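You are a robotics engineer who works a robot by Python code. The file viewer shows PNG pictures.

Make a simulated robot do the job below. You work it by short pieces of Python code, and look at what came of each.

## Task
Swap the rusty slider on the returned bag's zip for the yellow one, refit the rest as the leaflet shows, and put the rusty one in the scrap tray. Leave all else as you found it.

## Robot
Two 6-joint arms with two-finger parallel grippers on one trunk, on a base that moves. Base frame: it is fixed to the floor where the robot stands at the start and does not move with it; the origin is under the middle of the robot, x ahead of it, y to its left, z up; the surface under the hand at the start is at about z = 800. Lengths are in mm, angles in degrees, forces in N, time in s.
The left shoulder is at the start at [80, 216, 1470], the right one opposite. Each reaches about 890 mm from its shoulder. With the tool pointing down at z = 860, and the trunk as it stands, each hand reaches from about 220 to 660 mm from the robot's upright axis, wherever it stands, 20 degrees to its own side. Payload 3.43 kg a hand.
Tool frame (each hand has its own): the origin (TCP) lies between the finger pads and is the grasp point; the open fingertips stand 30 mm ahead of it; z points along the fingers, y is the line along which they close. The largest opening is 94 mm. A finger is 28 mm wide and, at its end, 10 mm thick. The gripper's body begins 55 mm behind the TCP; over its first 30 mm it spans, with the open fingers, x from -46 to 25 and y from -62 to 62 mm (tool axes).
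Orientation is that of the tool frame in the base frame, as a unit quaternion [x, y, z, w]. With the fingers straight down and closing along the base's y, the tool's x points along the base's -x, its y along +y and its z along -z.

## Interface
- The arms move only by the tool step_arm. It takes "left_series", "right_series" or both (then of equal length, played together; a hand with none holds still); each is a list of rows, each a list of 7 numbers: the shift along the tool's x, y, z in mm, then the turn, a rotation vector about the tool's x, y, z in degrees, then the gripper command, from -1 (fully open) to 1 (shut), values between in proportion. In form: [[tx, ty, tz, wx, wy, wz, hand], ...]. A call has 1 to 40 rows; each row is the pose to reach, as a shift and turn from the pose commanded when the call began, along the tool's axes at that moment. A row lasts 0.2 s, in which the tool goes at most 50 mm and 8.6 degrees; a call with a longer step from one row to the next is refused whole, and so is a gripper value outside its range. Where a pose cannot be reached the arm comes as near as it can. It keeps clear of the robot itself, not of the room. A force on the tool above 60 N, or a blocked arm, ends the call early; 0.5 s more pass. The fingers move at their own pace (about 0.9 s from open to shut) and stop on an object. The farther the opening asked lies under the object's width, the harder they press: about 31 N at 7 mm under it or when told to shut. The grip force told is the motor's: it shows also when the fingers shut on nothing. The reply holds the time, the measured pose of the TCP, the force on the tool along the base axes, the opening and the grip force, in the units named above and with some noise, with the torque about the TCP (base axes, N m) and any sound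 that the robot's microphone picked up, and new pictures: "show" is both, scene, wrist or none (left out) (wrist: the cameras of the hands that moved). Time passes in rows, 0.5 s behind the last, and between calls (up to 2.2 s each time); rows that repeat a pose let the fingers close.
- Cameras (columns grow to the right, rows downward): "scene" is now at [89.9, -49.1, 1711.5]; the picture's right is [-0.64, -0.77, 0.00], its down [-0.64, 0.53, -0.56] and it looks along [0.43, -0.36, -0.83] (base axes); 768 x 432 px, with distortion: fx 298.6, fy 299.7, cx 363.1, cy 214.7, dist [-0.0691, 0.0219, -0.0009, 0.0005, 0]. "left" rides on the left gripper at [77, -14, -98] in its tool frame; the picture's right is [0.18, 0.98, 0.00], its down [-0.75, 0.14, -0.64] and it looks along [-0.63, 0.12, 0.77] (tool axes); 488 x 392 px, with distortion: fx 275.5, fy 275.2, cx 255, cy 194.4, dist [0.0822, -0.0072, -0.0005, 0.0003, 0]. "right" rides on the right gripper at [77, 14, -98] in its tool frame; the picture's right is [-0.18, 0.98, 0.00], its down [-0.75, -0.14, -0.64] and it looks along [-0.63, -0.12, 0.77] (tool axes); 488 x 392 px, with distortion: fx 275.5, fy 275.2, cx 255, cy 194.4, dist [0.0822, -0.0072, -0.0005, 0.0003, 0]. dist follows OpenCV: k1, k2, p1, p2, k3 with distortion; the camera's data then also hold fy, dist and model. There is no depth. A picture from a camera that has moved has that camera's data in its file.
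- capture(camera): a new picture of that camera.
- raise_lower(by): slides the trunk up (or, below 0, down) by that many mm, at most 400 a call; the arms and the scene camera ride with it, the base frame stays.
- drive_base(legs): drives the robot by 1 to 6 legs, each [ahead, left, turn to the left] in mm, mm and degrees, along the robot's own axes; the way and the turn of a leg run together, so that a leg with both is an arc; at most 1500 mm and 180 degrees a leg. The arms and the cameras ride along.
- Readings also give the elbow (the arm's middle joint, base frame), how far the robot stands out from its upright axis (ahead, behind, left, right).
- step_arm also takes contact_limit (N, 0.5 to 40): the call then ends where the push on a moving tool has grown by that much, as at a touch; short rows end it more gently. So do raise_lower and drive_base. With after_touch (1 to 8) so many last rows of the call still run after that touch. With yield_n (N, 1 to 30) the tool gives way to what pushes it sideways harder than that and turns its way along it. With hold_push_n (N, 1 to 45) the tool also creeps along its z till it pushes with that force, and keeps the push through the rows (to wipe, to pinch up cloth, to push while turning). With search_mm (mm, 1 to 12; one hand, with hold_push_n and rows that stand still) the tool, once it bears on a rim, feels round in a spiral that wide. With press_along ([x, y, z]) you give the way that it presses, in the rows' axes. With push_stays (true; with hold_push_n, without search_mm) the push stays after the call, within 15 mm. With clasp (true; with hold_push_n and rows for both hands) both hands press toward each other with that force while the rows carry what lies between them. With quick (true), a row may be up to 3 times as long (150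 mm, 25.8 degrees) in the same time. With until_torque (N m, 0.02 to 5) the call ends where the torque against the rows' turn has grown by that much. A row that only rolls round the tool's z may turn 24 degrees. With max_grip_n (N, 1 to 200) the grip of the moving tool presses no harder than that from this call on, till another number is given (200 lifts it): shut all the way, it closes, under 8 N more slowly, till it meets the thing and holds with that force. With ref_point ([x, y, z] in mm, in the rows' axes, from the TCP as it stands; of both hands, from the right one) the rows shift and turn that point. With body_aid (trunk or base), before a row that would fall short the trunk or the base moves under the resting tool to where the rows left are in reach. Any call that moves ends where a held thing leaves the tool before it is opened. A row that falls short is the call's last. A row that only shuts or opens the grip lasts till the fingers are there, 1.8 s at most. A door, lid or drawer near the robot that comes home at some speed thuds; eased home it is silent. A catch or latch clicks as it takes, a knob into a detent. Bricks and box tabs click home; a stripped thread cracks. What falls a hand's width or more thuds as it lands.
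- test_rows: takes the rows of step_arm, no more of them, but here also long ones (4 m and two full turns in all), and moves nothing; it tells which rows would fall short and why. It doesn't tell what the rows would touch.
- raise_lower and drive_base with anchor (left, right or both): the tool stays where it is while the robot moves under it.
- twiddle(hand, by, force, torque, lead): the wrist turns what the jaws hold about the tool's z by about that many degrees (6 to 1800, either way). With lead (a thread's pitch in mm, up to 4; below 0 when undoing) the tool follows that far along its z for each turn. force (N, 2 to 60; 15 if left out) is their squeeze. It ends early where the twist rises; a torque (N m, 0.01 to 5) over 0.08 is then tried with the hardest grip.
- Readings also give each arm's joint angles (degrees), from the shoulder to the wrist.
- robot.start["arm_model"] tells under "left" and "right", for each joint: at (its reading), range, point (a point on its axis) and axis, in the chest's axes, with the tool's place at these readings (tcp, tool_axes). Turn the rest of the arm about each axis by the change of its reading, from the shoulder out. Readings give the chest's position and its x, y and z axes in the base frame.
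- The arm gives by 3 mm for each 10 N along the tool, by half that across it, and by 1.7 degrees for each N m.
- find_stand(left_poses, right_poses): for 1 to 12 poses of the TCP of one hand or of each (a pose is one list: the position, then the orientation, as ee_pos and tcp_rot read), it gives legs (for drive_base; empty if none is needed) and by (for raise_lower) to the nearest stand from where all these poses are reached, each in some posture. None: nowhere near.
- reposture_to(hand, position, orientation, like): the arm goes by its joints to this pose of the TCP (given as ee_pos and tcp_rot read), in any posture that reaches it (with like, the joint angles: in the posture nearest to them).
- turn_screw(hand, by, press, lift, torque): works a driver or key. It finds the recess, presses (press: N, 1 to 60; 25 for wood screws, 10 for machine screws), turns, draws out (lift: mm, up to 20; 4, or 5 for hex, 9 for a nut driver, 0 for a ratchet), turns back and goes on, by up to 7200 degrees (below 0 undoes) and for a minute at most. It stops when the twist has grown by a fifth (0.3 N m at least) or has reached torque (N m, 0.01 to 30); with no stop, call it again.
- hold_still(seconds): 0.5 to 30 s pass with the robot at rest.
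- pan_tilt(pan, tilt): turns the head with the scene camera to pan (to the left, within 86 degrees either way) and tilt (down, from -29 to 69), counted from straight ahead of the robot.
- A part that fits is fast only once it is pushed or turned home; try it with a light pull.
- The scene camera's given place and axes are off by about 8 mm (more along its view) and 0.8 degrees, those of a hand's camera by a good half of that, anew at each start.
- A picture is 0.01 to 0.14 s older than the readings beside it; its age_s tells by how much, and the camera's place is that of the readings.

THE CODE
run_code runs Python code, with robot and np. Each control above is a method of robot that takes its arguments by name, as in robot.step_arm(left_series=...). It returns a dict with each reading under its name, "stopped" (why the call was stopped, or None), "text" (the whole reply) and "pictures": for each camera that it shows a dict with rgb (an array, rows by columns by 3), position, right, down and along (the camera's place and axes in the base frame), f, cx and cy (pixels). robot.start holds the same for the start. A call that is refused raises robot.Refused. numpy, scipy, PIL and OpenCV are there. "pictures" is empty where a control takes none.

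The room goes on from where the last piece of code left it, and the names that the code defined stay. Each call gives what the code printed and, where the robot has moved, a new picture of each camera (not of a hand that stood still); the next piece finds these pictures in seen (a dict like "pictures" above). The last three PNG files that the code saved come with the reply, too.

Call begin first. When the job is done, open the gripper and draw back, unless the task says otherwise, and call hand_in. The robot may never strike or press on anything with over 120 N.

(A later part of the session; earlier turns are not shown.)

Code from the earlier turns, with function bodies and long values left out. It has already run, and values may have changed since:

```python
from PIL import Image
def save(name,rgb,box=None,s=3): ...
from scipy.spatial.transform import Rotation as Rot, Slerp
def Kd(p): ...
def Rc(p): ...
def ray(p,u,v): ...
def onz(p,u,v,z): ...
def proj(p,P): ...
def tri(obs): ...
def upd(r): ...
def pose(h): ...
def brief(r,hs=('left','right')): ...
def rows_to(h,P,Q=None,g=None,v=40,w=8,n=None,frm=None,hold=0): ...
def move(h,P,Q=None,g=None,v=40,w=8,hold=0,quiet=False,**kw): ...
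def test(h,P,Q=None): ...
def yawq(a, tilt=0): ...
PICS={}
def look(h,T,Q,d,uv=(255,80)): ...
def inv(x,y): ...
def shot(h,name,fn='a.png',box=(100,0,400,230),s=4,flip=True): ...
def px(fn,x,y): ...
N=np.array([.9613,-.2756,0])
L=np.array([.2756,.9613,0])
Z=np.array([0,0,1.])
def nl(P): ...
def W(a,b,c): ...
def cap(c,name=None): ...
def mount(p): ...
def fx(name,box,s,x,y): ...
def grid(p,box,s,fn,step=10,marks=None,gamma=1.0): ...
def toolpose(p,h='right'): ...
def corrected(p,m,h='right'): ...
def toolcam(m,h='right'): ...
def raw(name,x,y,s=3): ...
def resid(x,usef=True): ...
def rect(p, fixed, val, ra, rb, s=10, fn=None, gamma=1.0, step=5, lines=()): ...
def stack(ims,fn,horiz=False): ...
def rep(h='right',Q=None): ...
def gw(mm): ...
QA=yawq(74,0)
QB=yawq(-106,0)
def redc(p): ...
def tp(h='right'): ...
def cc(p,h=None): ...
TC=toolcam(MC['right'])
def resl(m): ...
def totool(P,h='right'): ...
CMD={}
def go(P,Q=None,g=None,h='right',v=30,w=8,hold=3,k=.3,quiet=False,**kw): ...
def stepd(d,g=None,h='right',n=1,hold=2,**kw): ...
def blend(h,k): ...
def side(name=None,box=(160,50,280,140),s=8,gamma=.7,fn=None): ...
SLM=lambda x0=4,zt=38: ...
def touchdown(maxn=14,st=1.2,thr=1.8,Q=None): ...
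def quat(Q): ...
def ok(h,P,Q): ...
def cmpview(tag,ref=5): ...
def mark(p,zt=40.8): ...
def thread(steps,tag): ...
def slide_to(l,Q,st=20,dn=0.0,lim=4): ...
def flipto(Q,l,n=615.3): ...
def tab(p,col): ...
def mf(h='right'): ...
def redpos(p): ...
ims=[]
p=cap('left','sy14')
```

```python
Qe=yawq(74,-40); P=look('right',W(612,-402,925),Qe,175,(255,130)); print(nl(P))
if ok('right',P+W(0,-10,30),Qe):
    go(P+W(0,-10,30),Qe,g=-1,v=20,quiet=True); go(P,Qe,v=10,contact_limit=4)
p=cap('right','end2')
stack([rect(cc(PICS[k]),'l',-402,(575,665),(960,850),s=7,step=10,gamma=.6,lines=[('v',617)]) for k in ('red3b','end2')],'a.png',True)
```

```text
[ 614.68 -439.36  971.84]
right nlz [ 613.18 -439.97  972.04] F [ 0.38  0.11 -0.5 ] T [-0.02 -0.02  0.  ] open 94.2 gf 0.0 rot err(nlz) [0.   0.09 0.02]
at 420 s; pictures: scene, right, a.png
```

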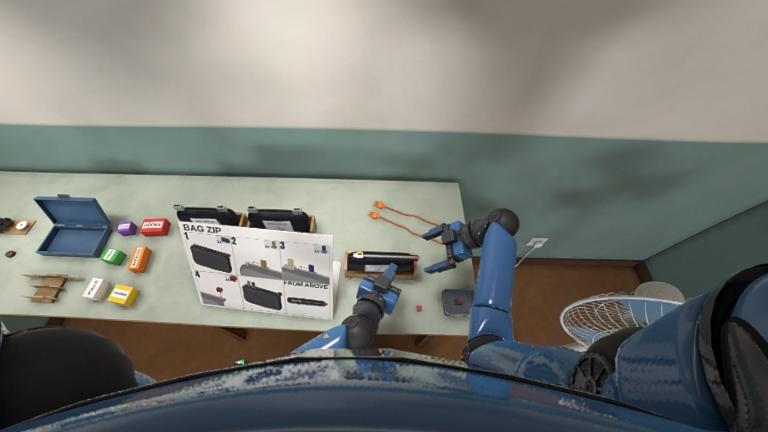

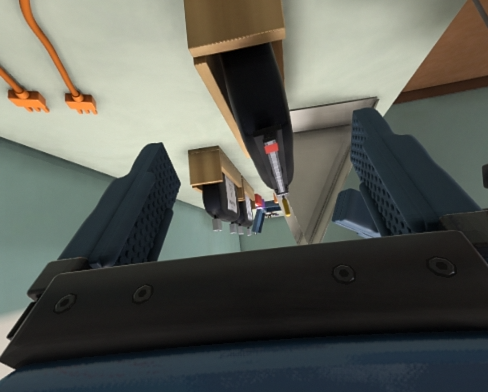

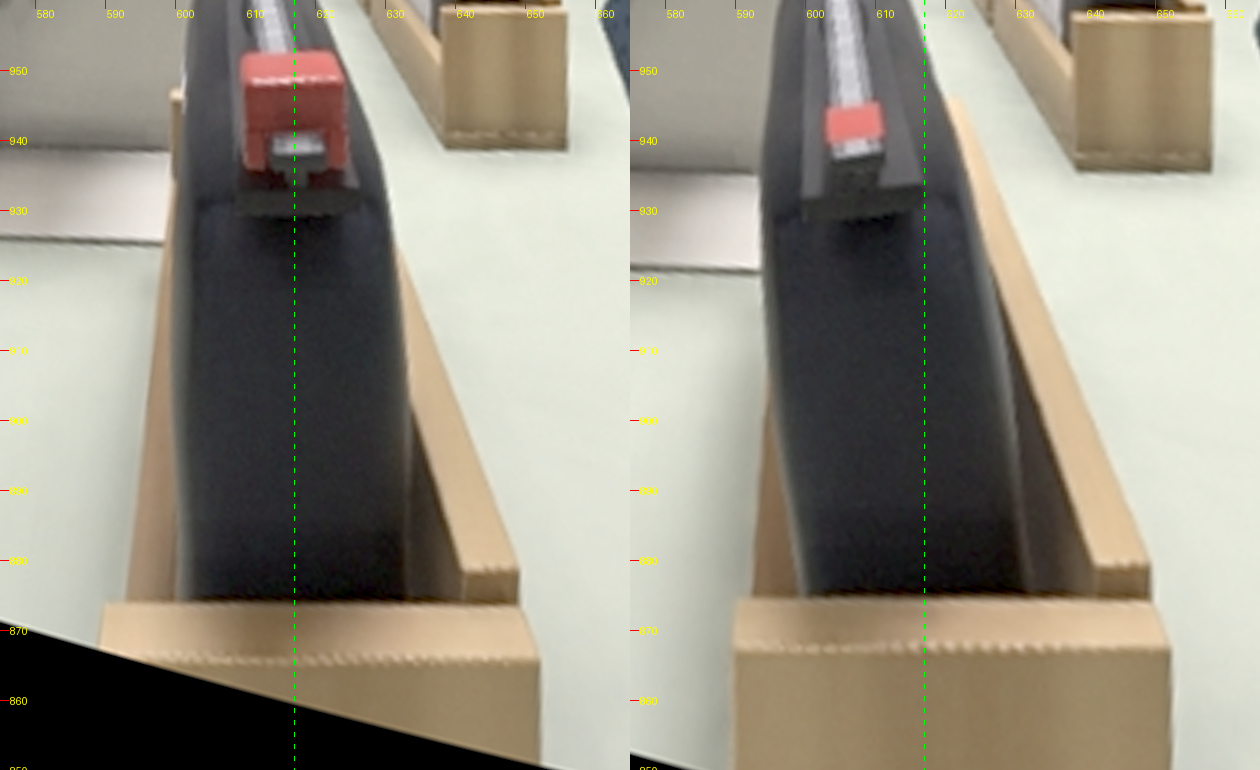

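```python
LSIDE2=(CMD['left'][0].copy(),CMD['left'][1])
Pb=LSIDE2[0]+W(-40,40,5)
if ok('left',Pb,LSIDE2[1]): go(Pb,LSIDE2[1],h='left',v=12)
go(W(612,-440,1020),yawq(74,-15),g=gw(66),quiet=True)
go(W(612,-305,1010),QA,v=25)
if ok('right',W(612,-305,925),QA):
    go(W(612,-305,925),QA,v=10,contact_limit=4)
p=cap('right','st1')
```

```text
left nlz [ 497.11 -272.32  989.46] F [-0.65  1.17 -0.8 ] T [-0.04 -0.03  0.02] open 0.0 gf 0.9 rot err(nlz) [-0.08  0.07  0.04]
right nlz [ 613.46 -304.9  1008.83] F [ 1.08  0.21 -0.1 ] T [-0.01 -0.01  0.02] open 66.0 gf 0.0 rot err(nlz) [ 0.01 -0.29  0.01]
right nlz [ 612.2  -305.12  924.51] F [ 0.25 -0.14 -0.4 ] T [ 0.04 -0.01 -0.03] open 66.0 gf 0.1 rot err(nlz) [ 0.01  0.28 -0.03]
at 429 s; pictures: scene, right, left
```

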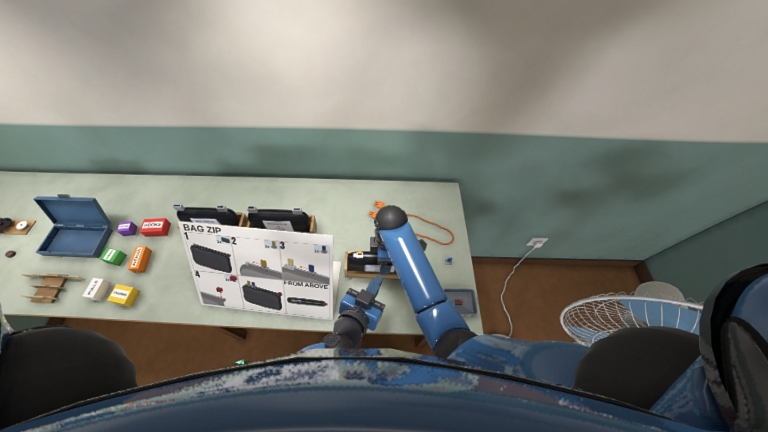

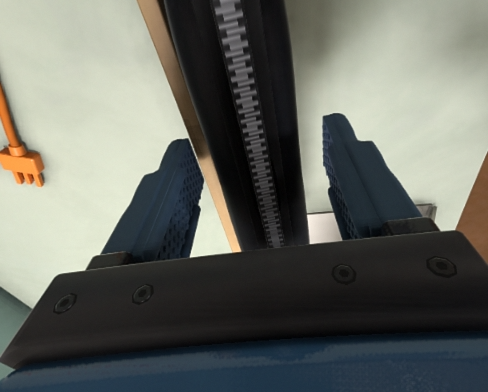

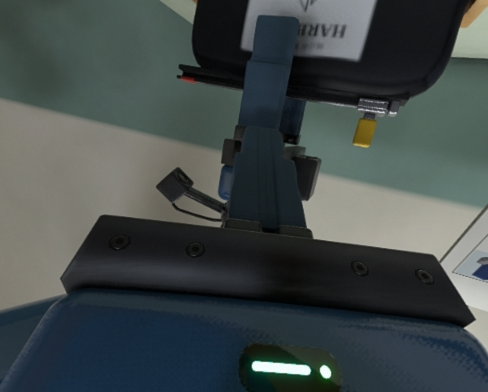

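```python
stepd((4,0,0),n=2); stepd((0,0,0),g=gw(50),hold=2); stepd((0,0,0),g=gw(44),hold=3); rep('right',QA)
stepd((0,0,0),g=1,hold=4); rep('right',QA); print(mf())
stepd((2,0,3),n=3,hold=4); rep('right',QA); print(mf())
p=cap('right','st2')
for uv in [(246,60),(262,180)]: pass
stack([rect(cc(PICS[k]),'z',943,(-250,-380),(660,575),s=5,step=10,gamma=.6,lines=[('h',618)]) for k in ('st1','st2')],'a.png',True)
```

```text
right nlz [ 615.4  -304.94  924.21] F [-0.72  1.04  0.6 ] T [ 0.05 -0.06  0.  ] open 44.8 gf 1.9 rot err(nlz) [ 0.05  0.22 -0.03]
right nlz [ 615.2  -304.93  924.29] F [0.08 0.44 0.8 ] T [ 0.14 -0.06 -0.04] open 43.8 gf 28.1 rot err(nlz) [ 0.06  0.1  -0.11]
[ 0.5  -0.08  0.72]
right nlz [ 617.33 -305.65  926.94] F [-0.06  0.19 -1.7 ] T [-0.04  0.09 -0.04] open 43.8 gf 27.5 rot err(nlz) [-0.01  0.4  -0.16]
[-0.46  0.34 -1.23]
at 436 s; pictures: scene, right, a.png
```

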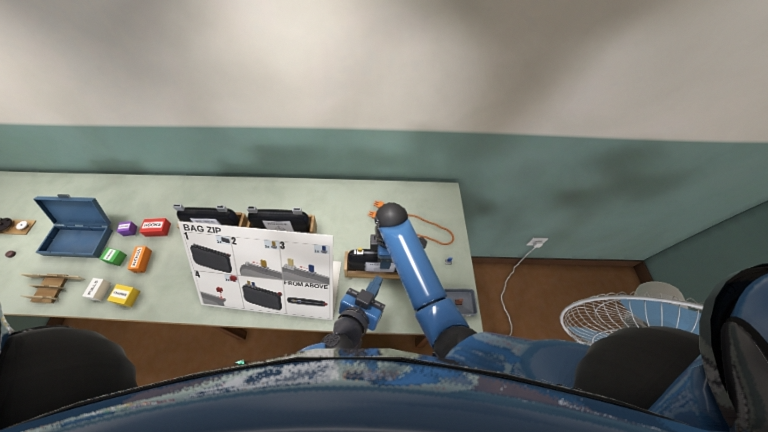

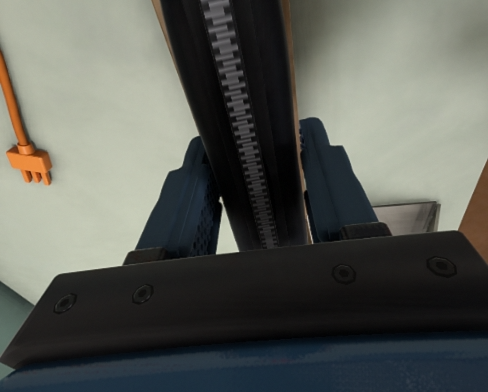

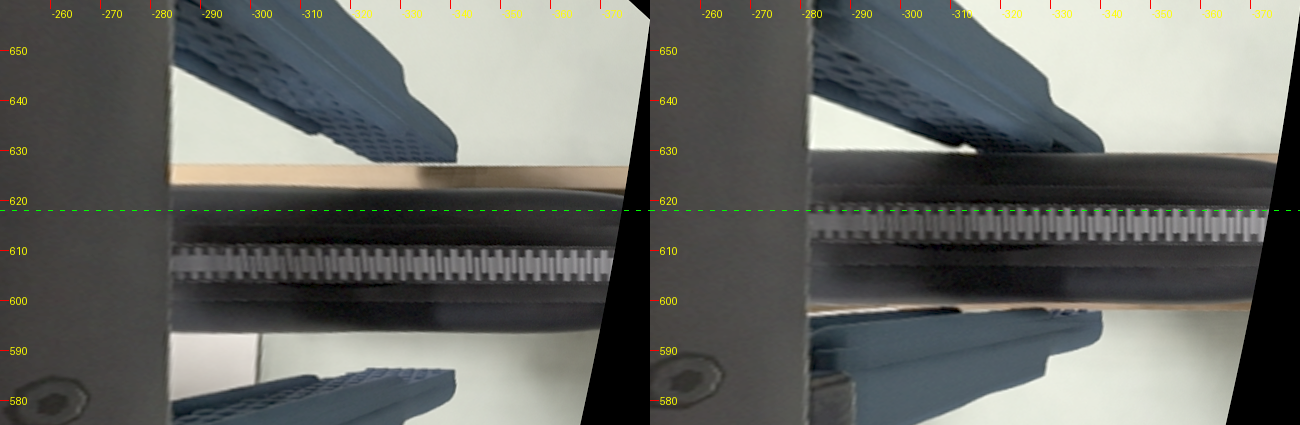

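```python
print(onz(TC,248,120,-17),onz(TC,261,210,-17))
c,C=CMD['right']; Rr=Rot.from_rotvec(np.radians(2.2)*np.cross(Z,N)); print(nl(Rr.apply(Z)))
piv=W(621,-305,801); go(piv+Rr.apply(c-piv)+W(-1.5,0,0),Rr*C,v=2,w=1,k=0); print(mf())
for i in range(8):
    r=stepd((0,0,-.8),hold=4); print(mf())
    if mf()[2]>0.6: break
stepd((0,0,0),g=gw(41),hold=3); stepd((0,0,0),g=gw(47),hold=3); stepd((0,0,0),g=gw(66),hold=3); rep('right')
p=cap('right','st3')
go(W(619,-305,1010),QA,v=12); cap('right','st4')
stack([rect(cc(PICS[k]),'z',941.5,(-210,-380),(660,575),s=4,step=10,gamma=.6,lines=[('h',618)]) for k in ('st3','st4')],'a.png',True)
```

```text
[ 37.88   4.26 -17.  ] [  0.42   1.69 -17.  ]
[0.04 0.   1.  ]
right nlz [ 620.65 -305.86  928.12] F [-0.5  1.  -1.8] T [-0.03  0.06 -0.03] open 43.8 gf 27.6 rot err(nlz) [-0.17 -0.04 -0.14]
[-0.57  0.17 -1.21]
[-0.51 -0.02 -1.28]
[-0.43 -0.22 -1.2 ]
[-0.35 -0.1  -1.25]
[-0.21 -0.02 -0.97]
[-0.66 -0.4   0.32]
[-0.79 -0.94  5.33]
right nlz [ 621.28 -305.6   924.07] F [ 0.56 -0.15 -0.1 ] T [0.01 0.01 0.02] open 66.1 gf 0.4
right nlz [ 619.08 -304.9  1011.05] F [-0.71  0.32  0.1 ] T [-0.01 -0.    0.01] open 66.1 gf 0.1 rot err(nlz) [ 0.04 -0.08 -0.16]
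at 450 s; pictures: scene, right, a.png
```

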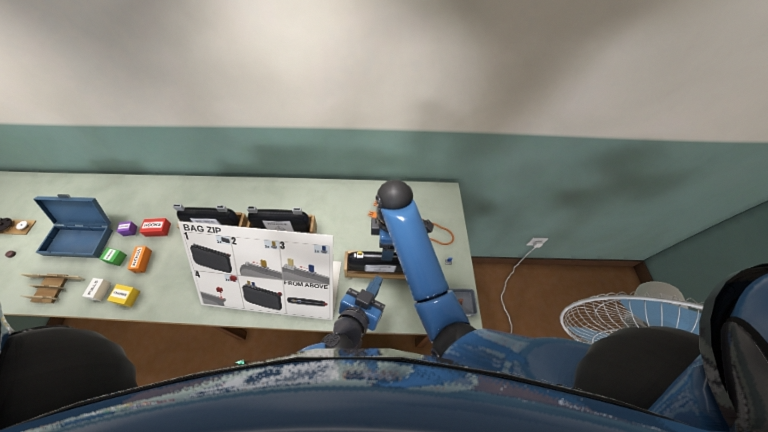

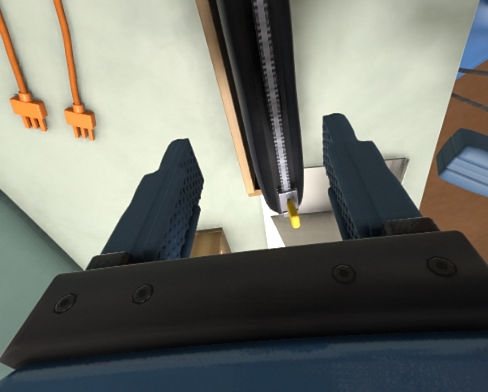

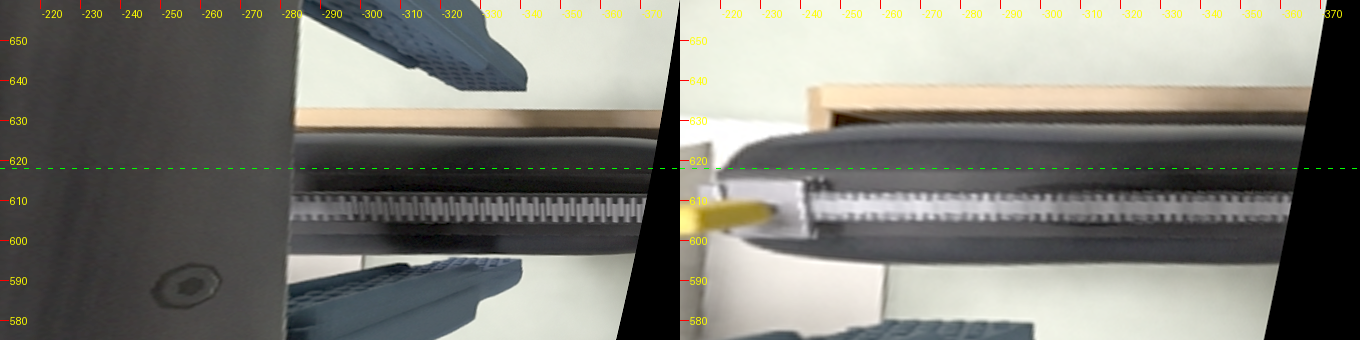

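```python
go(W(616,-305,925),QA,v=12,contact_limit=4)
stepd((0,0,0),g=gw(50),hold=2); stepd((0,0,0),g=gw(44),hold=3); stepd((0,0,0),g=1,hold=4)
stepd((1,0,4),n=3,hold=4); rep('right',QA); print(mf())
c,C=CMD['right']; Rr=Rot.from_rotvec(np.radians(2.5)*np.cross(Z,N))
go(c,Rr*C,v=2,w=1,k=0,hold=5); print(mf())
for i in range(6):
    if mf()[0]>.6: break
    r=stepd((-1,0,0),hold=5); print(mf(), nl(tp()[0]), nl(r['right_wrist_torque']))
p=cap('right','st5'); rect(cc(p),'z',944,(-270,-380),(660,575),s=6,step=10,gamma=.6,lines=[('h',617)],fn='a.png');
```

```text
right nlz [ 613.74 -306.45  924.87] F [ 0.18 -0.26  0.5 ] T [0.03 0.01 0.  ] open 66.1 gf 0.1 rot err(nlz) [ 0.12 -0.03 -0.17]
right nlz [ 615.26 -305.63  927.49] F [-0.14 -0.25 -1.4 ] T [-0.01  0.03 -0.01] open 43.9 gf 28.0 rot err(nlz) [-0.01 -0.06  0.23]
[-0.2   0.01 -1.48]
right nlz [ 617.52 -305.89  928.87] F [ 3.2   0.09 -1.5 ] T [-0.04 -0.24 -0.13] open 43.9 gf 27.9 rot err(nlz) [-0.31 -0.28  0.07]
[ 2.25  0.05 -1.88]
at 461 s; pictures: scene, right, a.png
```

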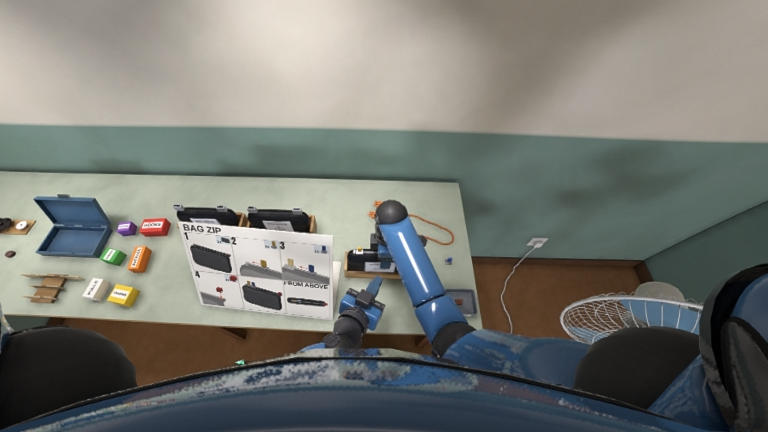

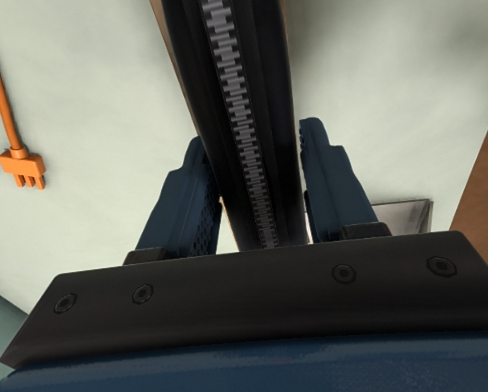

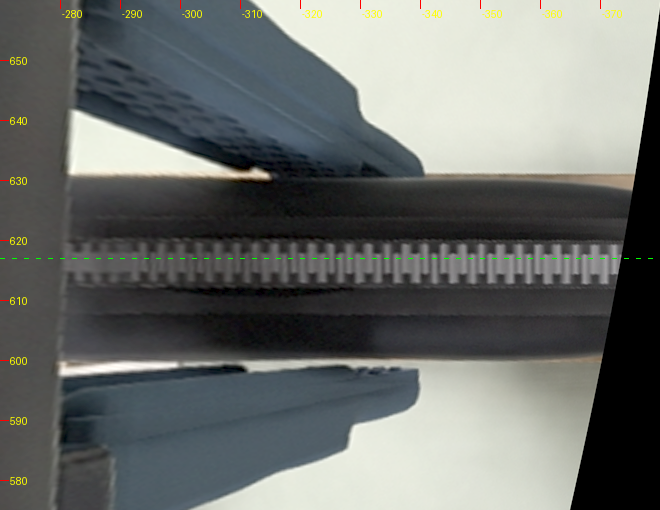

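```python
stepd((.7,0,-1.5),hold=4); print(mf())
for i in range(8):
    r=stepd((0,0,-.8),hold=4); print(mf())
    if mf()[2]>1.2: break
stepd((0,0,0),g=gw(41),hold=3); stepd((0,0,0),g=gw(47),hold=3); stepd((0,0,0),g=gw(66),hold=3); rep('right')
p=cap('right','st3')
go(W(617,-305,1010),QA,v=12); cap('right','st4')
stack([rect(cc(PICS[k]),'z',941.5,(-210,-380),(660,575),s=4,step=10,gamma=.6,lines=[('h',617)]) for k in ('st3','st4')],'a.png',True)
```

```text
[ 2.47 -0.07 -0.18]
[ 2.24 -0.14 -0.35]
[ 2.38  0.01 -0.5 ]
[ 2.35 -0.02 -0.27]
[ 2.12 -0.7   0.83]
[ 2.34 -0.83  3.17]
right nlz [ 617.2  -305.59  925.28] F [-0.66 -0.61 -0.3 ] T [0.01 0.   0.  ] open 66.0 gf 0.0
right nlz [ 616.24 -304.69 1009.87] F [ 0.14  0.25 -0.1 ] T [ 0.01 -0.01  0.  ] open 66.0 gf 0.1 rot err(nlz) [0.03 0.41 0.01]
at 474 s; pictures: scene, right, a.png
```

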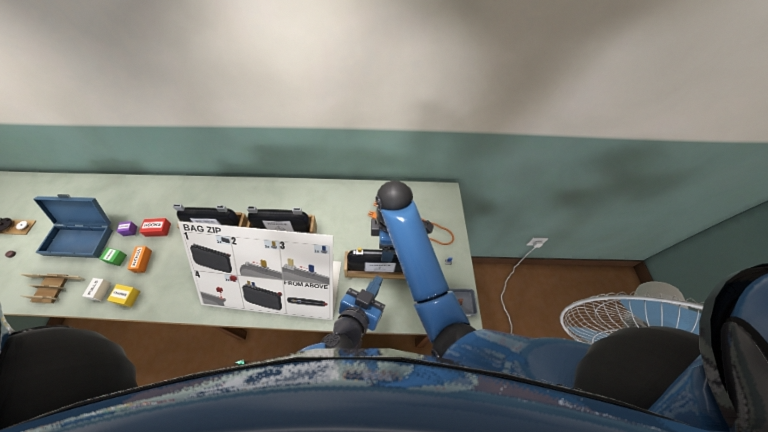

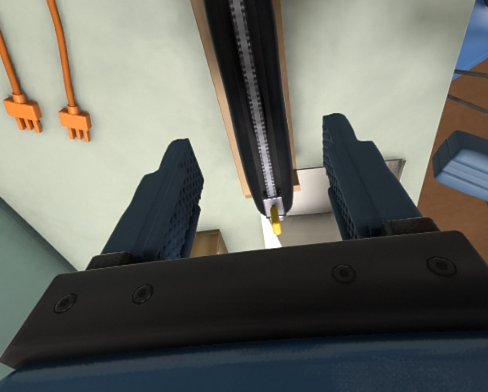

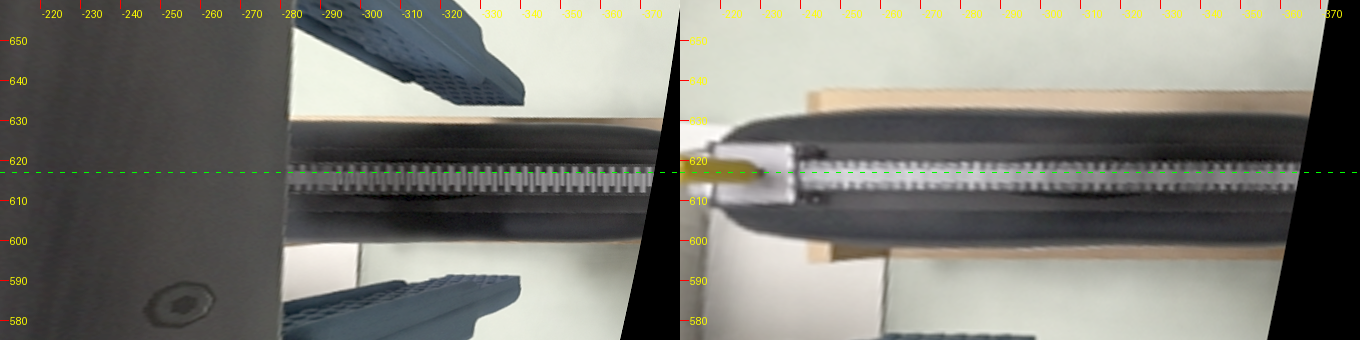

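```python
go(W(630,-480,1015),QA,g=gw(30),quiet=True); go(W(640,-500,1015),yawq(-16),quiet=True); go(W(654.5,-531,1000),QB,quiet=True)
if ok('left',*LSIDE2): go(*LSIDE2,h='left',v=12)
go(W(654.5,-531,885),QB,v=25)
p=cap('right','bl1'); rect(cc(p),'z',809.5,(-505,-550),(677,632),s=14,step=5,fn='a.png');
```

```text
left nlz [ 535.1  -311.12  985.77] F [ 0.32 -0.01 -0.2 ] T [-0.01 -0.01 -0.02] open 0.0 gf 0.6 rot err(nlz) [-0.05  0.01  0.08]
right nlz [ 655.8  -532.02  884.03] F [-0.08  0.29 -0.1 ] T [-0.02  0.01  0.  ] open 29.9 gf 0.0 rot err(nlz) [-0.17  0.22  0.34]
at 486 s; pictures: scene, right, left, a.png
```

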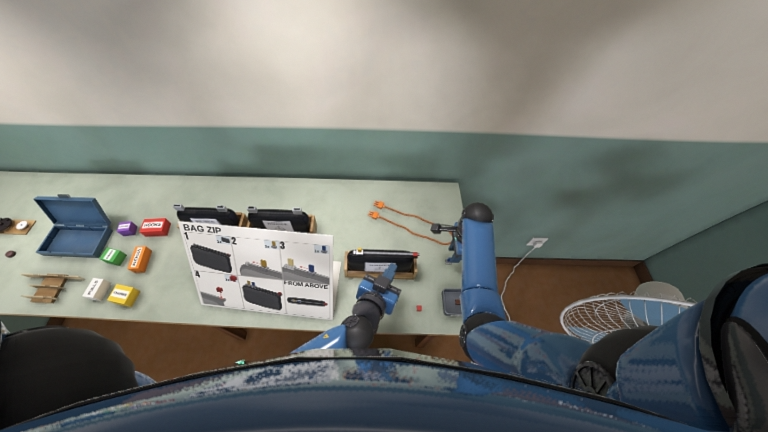

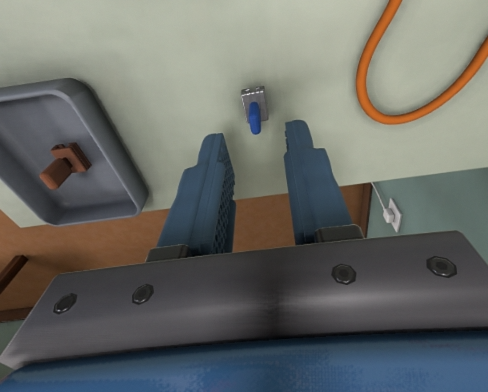

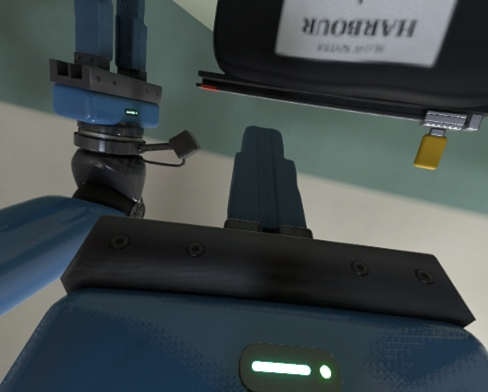

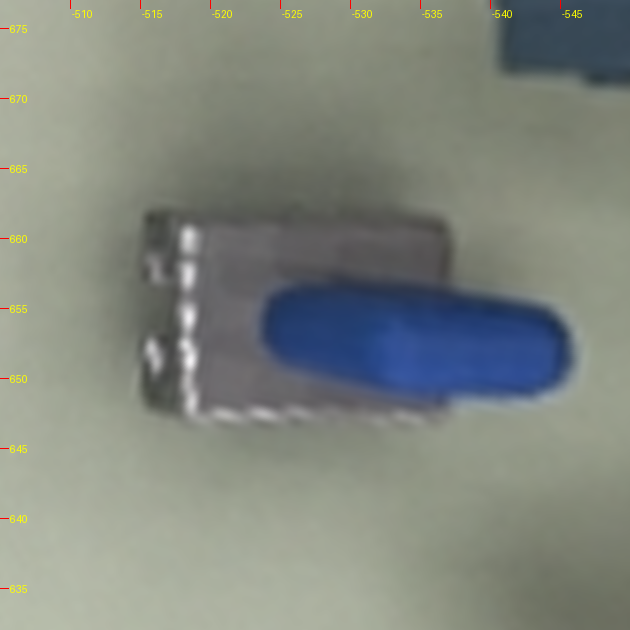

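```python
go(W(654.3,-531.3,847.7),QB,v=7,contact_limit=4)
for i in range(3):
    p=cap('right'); c,ar=tab(p,'b'); print(c,ar)
    if abs(c[1]-.4)<.7 and abs(c[0]-6.5)<1: break
    stepd(((c[1]-.4)*.9,(c[0]-6.5)*.9,0),hold=3)
assert 250<ar<600
stepd((0,0,0),g=gw(14)); stepd((0,0,0),g=1,hold=3); rep('right',QB)
go(W(654,-531,900),QB,v=12)
p=cap('right','bl2'); stack([grid(PICS['blue_down'],(225,95,285,165),10,None),grid(p,(225,95,285,165),10,None)],'c.png',True)
go(W(650,-525,990),QB,v=20,quiet=True); go(W(616,-450,985),QB,v=20,quiet=True)
go(W(616,-428,981.5),QB,v=6,contact_limit=4)
print(mark(cap('right'))); cmpview('bl3')
```

```text
right nlz [ 655.17 -532.22  848.88] F [ 0.65  0.29 -0.6 ] T [ 0.02 -0.05 -0.01] open 29.9 gf 0.1 rot err(nlz) [-0.17  0.23  0.32]
[ 8.33  0.5  18.  ] 377
[ 6.27  0.44 18.  ] 367
right nlz [ 655.55 -529.91  848.66] F [ 0.8 -0.6  0.6] T [ 0.   -0.01  0.02] open 4.9 gf 30.6 rot err(nlz) [-0.21  0.23 -0.23]
right nlz [ 653.47 -530.78  901.93] F [ 0.03 -0.82 -0.3 ] T [-0.01 -0.    0.02] open 4.9 gf 30.3 rot err(nlz) [-0.23  0.22 -0.19]
right nlz [ 615.3  -426.91  982.28] F [-1.14 -0.01 -0.6 ] T [-0.01 -0.02  0.  ] open 4.9 gf 30.6 rot err(nlz) [ 0.25 -0.25 -0.19]
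(array([34.64,  1.18, 40.8 ]), np.float64(1.1379491960982404))
at 498 s; pictures: scene, right, c.png, a.png, b.png
```

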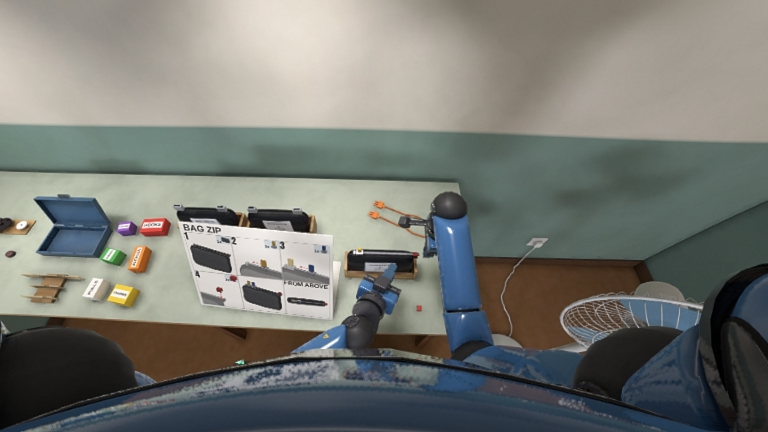

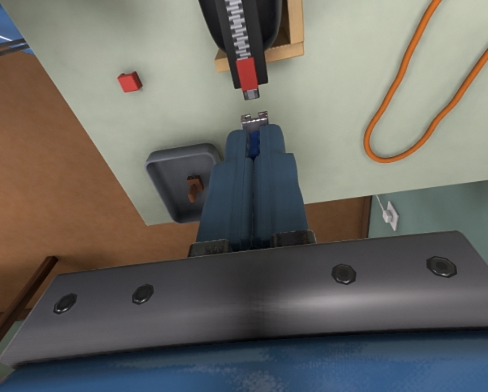

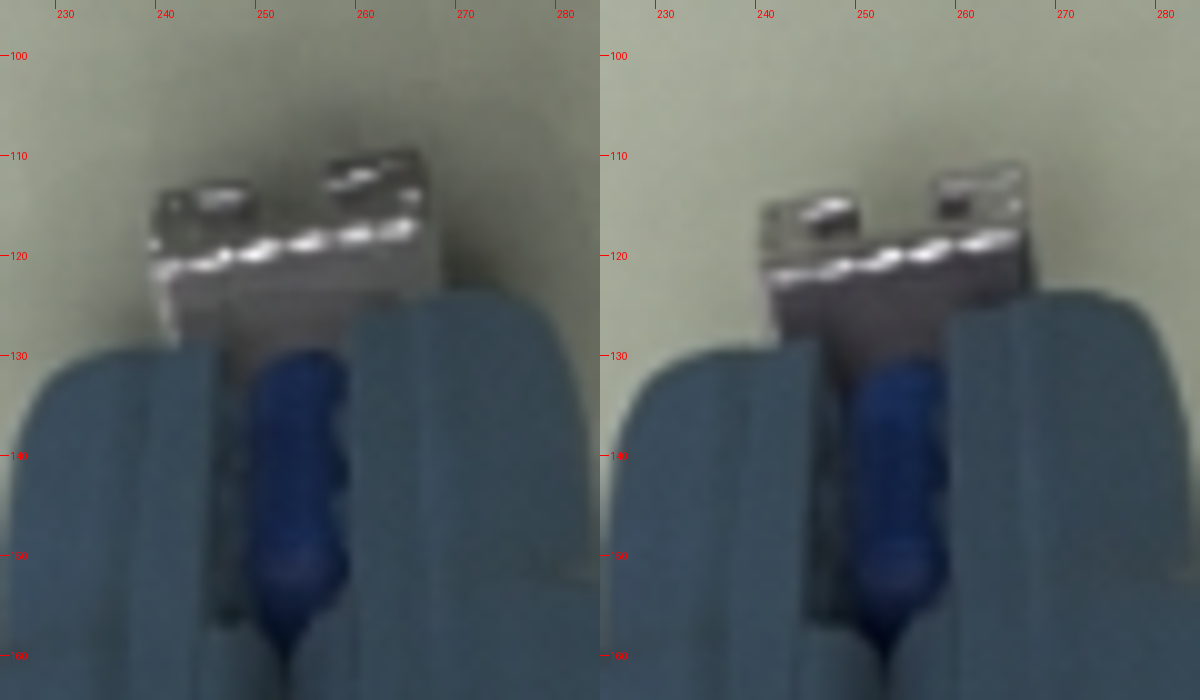

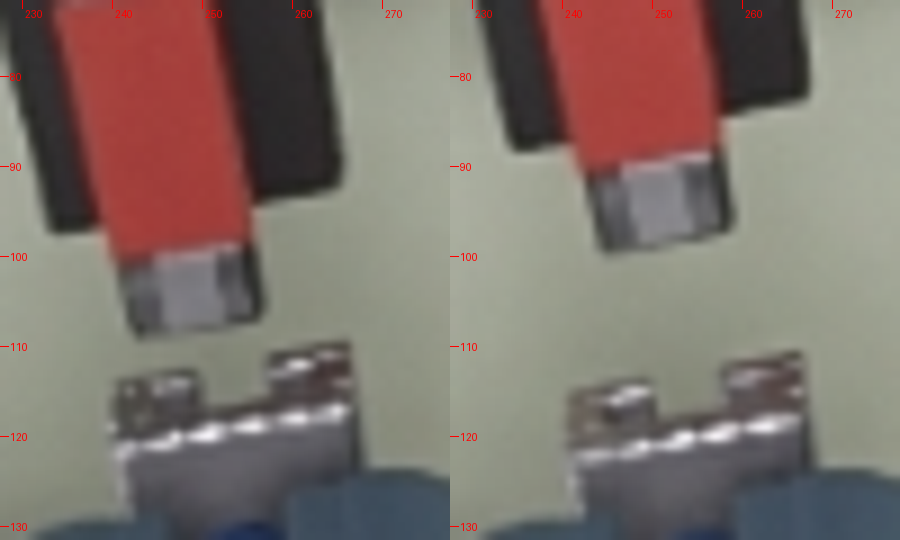

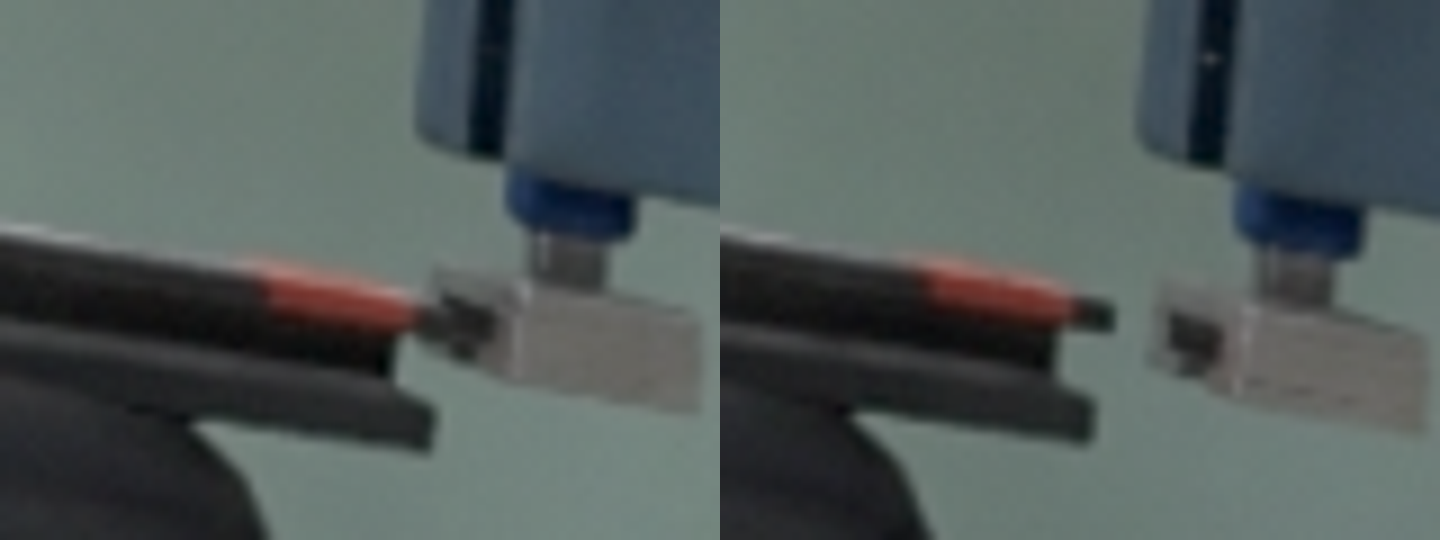

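```python
stepd((1.1,4,1.0),n=3,hold=3)
for i in range(4):
    c,y=mark(cap('right')); print(c,y)
    if abs(y)<.4: break
    stepd((y*.8,0,0),hold=3)
rep('right',QB); cmpview('bl4')
def flipcrop(p,box,s,gamma=.7):
    b=p['rgb'][box[1]:box[3],box[0]:box[2]][::-1,::-1].astype(float)
    return Image.fromarray((255*(b/255)**gamma).astype(np.uint8)).resize((b.shape[1]*s,b.shape[0]*s),Image.BICUBIC)
print(redpos(PICS['sy8']),redpos(PICS['sbl4']))
stack([flipcrop(PICS['sy8'],(158,66,216,104),12),flipcrop(PICS['sbl4'],(165,67,223,105),12)],'b.png',True)
```

```text
[31.03  0.34 40.8 ] 0.2998294189365065
right nlz [ 617.13 -424.04  982.02] F [ 0.22 -0.77  0.7 ] T [-0.02 -0.01 -0.05] open 4.9 gf 30.7 rot err(nlz) [ 0.19 -0.2  -0.19]
[202.3   86.49] [208.74  87.25]
at 499 s; pictures: scene, right, a.png, b.png
```

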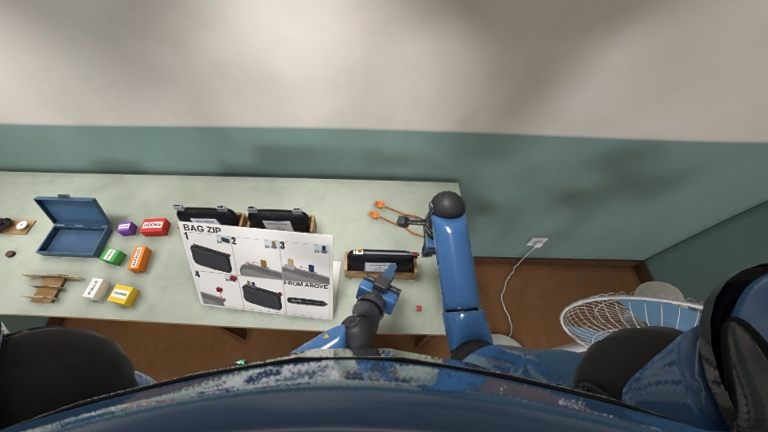

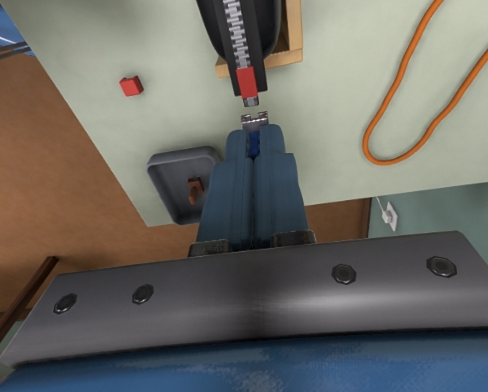

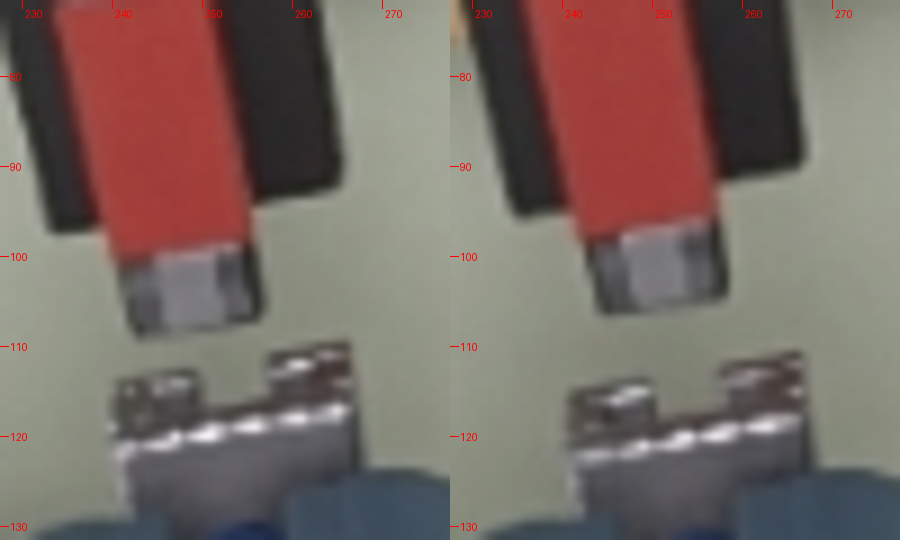

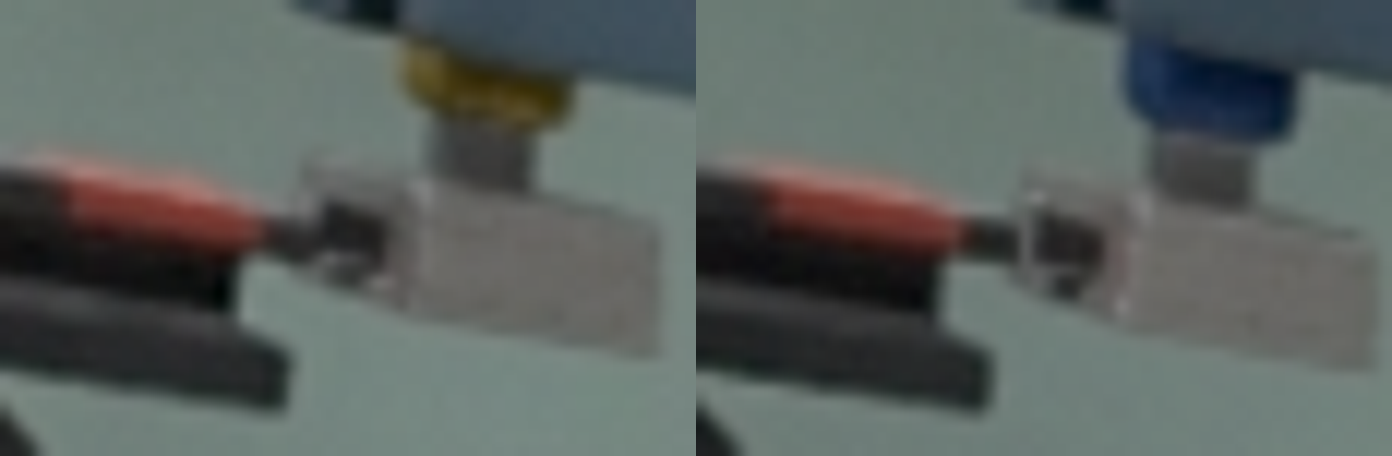

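```python
def thread(steps,tag):
    ims=[];ims2=[]
    for i,d in enumerate(steps):
        r=stepd(d,n=2,hold=3,contact_limit=4); rep('right',QB); p=cap('right',f'{tag}{i}')
        try: print('    mark',mark(p),mf())
        except Exception as ex: pass
        ims.append(grid(p,(225,70,285,150),4,None)); ims2.append(side(box=(165,60,245,120),s=6))
        if r['stopped'] or abs(np.array(r['right_force'])@L)>3: break
    stack(ims,'a.png',True); stack(ims2,'b.png',True)
thread([(0,3.5,0),(0,3,0),(0,3,0)],'bt')
```

```text
right nlz [ 616.93 -419.66  983.23] F [ 0.49  0.45 -0.3 ] T [ 0.03 -0.01 -0.04] open 4.9 gf 30.8 rot err(nlz) [ 0.25 -0.24 -0.2 ]
    mark (array([27.57,  0.  , 40.8 ]), np.float64(-0.03234837579476987)) [-0.13  0.46 -0.21]
right nlz [ 616.04 -417.41  983.53] F [-0.07 -0.12  0.2 ] T [-0.02 -0.03  0.  ] open 4.9 gf 31.3 rot err(nlz) [ 0.25 -0.23 -0.22]
    mark (array([25.24,  0.73, 40.8 ]), np.float64(0.6906498761246873)) [-0.17 -0.05  0.41]
right nlz [ 616.01 -414.81  983.98] F [-0.93  0.36 -0.2 ] T [0.   0.03 0.04] open 4.9 gf 31.5 rot err(nlz) [ 0.17 -0.24 -0.23]
    mark (array([22.89,  0.67, 40.8 ]), np.float64(0.6234380426228041)) [-0.07 -0.27 -0.92]
at 503 s; pictures: scene, right, a.png, b.png
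```

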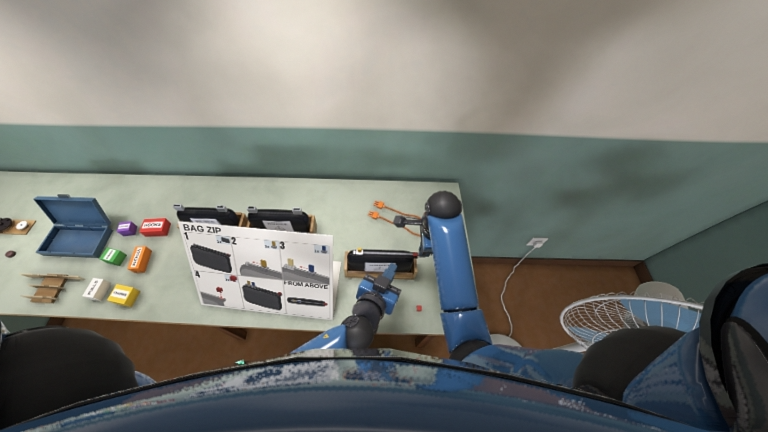

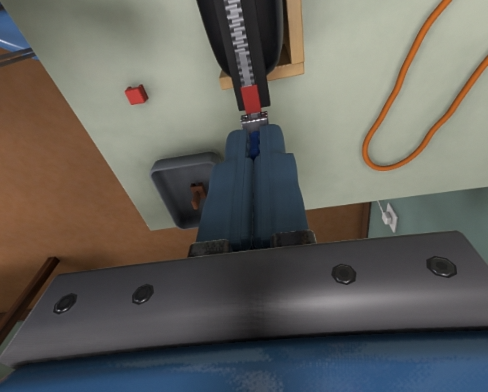

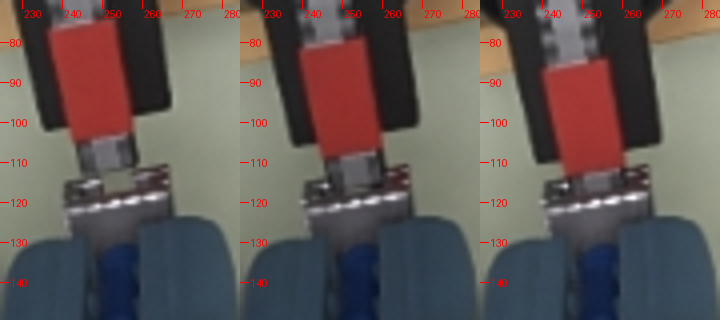

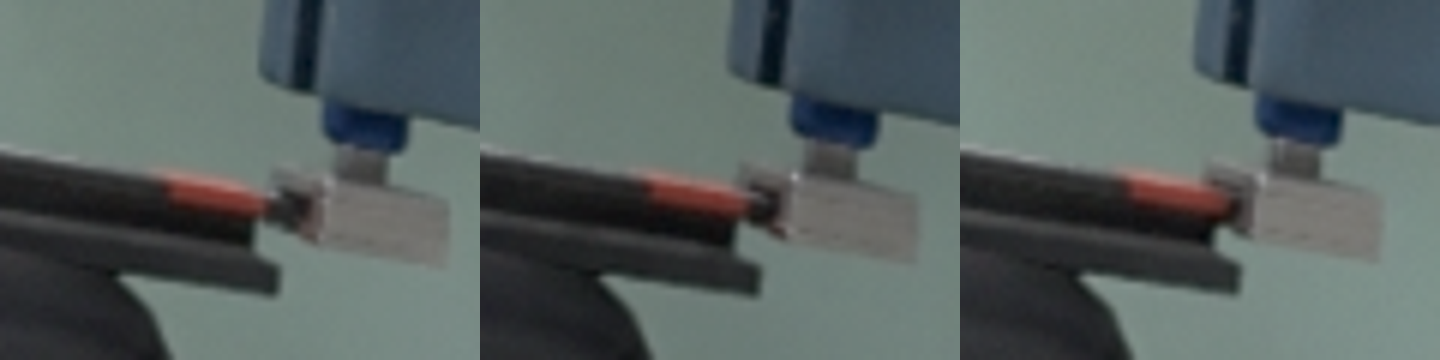

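```python
thread([(.4,3,-.6),(0,6,0),(0,15,0)],'bu')
```

```text
right nlz [ 616.27 -411.69  983.48] F [0.73 0.   0.4 ] T [0.   0.   0.02] open 4.9 gf 31.1 rot err(nlz) [ 0.29 -0.27 -0.2 ]
    mark (array([20.  ,  0.03, 40.8 ]), np.float64(-0.029552772073743024)) [ 0.21  0.15 -0.4 ]
right nlz [ 616.48 -405.49  983.64] F [-0.07 -0.12  1.5 ] T [-0.04 -0.    0.01] open 4.9 gf 30.6 rot err(nlz) [ 0.25 -0.22 -0.2 ]
    mark (array([16.6 , -0.08, 40.8 ]), np.float64(-0.1614032407011349)) [-0.58 -0.1   0.75]
right nlz [ 616.3  -391.06  982.07] F [-0.01  0.41  0.8 ] T [-0.06 -0.02 -0.04] open 4.9 gf 31.4 rot err(nlz) [ 0.18 -0.24 -0.21]
at 507 s; pictures: scene, right, a.png, b.png
```

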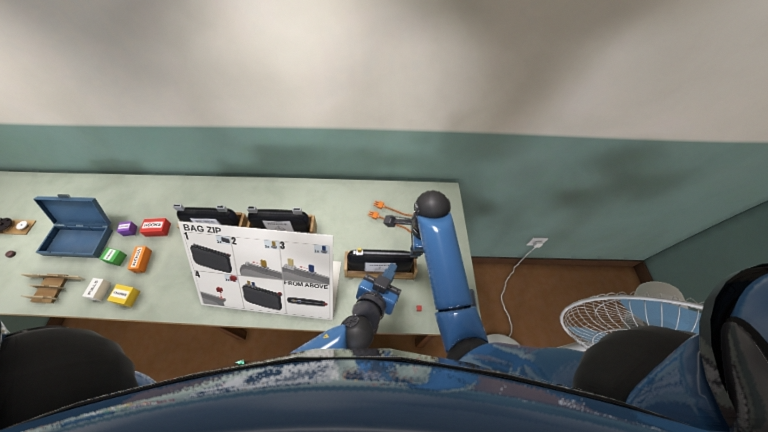

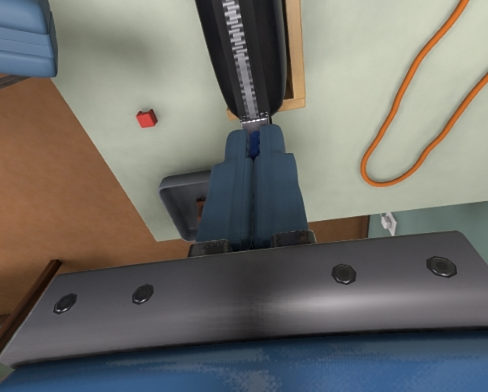

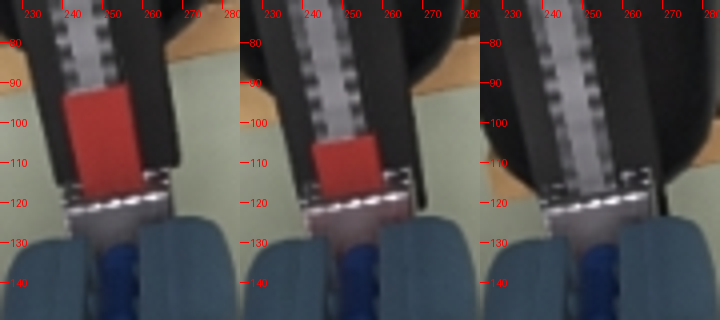

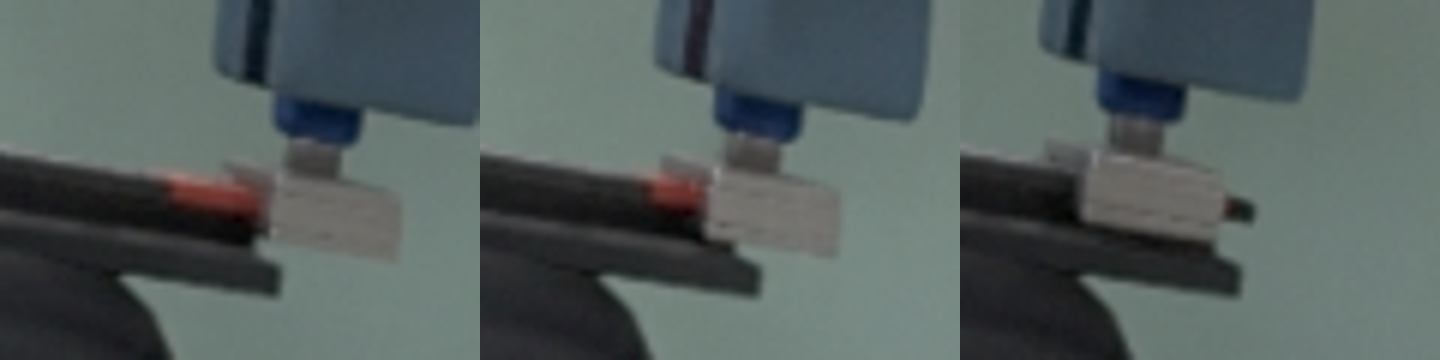

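```python
slide_to(-355,QB,lim=6); print(mf())
flipto(QA,-355,n=616)
go(W(615.5,-355,981),QA,v=8,contact_limit=4)
for i in range(3):
    p=cap('right'); c,ar=tab(p,'b'); print(c,ar)
    if abs(c[1]-.5)<.7 and abs(c[0]+1)<1.2: break
    stepd((-(c[1]-.5)*.9,-(c[0]+1)*.9,0),hold=3)
rep('right',QA)
grid(cap('right','bl5'),(220,95,300,200),6,'a.png',marks=proj(TC,SLM(-4,37)))
p=cap('left','sb5'); print(redpos(p)); grid(p,(170,40,488,170),4,'b.png',step=20,gamma=.7);
```

```text
right nlz [ 616.65 -370.25  982.73] F [-0.47  0.18  1.  ] T [ 0.   -0.01 -0.01] open 4.9 gf 31.4 rot err(nlz) [ 0.21 -0.29 -0.19]
right nlz [ 618.08 -354.27  983.14] F [-0.04 -0.22 -0.4 ] T [-0.03 -0.01 -0.01] open 4.9 gf 30.7 rot err(nlz) [ 0.2  -0.26 -0.21]
[0.21 0.01 0.86]
right nlz [ 615.98 -355.   1011.76] F [-0.84 -0.34  0.1 ] T [0.01 0.   0.04] open 29.6 gf 0.1 rot err(nlz) [-0.12  0.21 -0.13]
right nlz [ 615.56 -353.82  982.77] F [0.37 0.52 0.  ] T [-0.02  0.01  0.03] open 29.6 gf 0.0 rot err(nlz) [-0.19  0.22 -0.13]
[ 0.68  2.46 18.  ] 343
[-1.27  0.7  18.  ] 349
right nlz [ 613.54 -355.57  980.56] F [-0.27  0.23 -0.1 ] T [ 0.01 -0.01  0.03] open 29.6 gf 0.0 rot err(nlz) [-0.12  0.24 -0.19]
[207.03  86.14]
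at 524 s; pictures: scene, right, a.png, b.png
```

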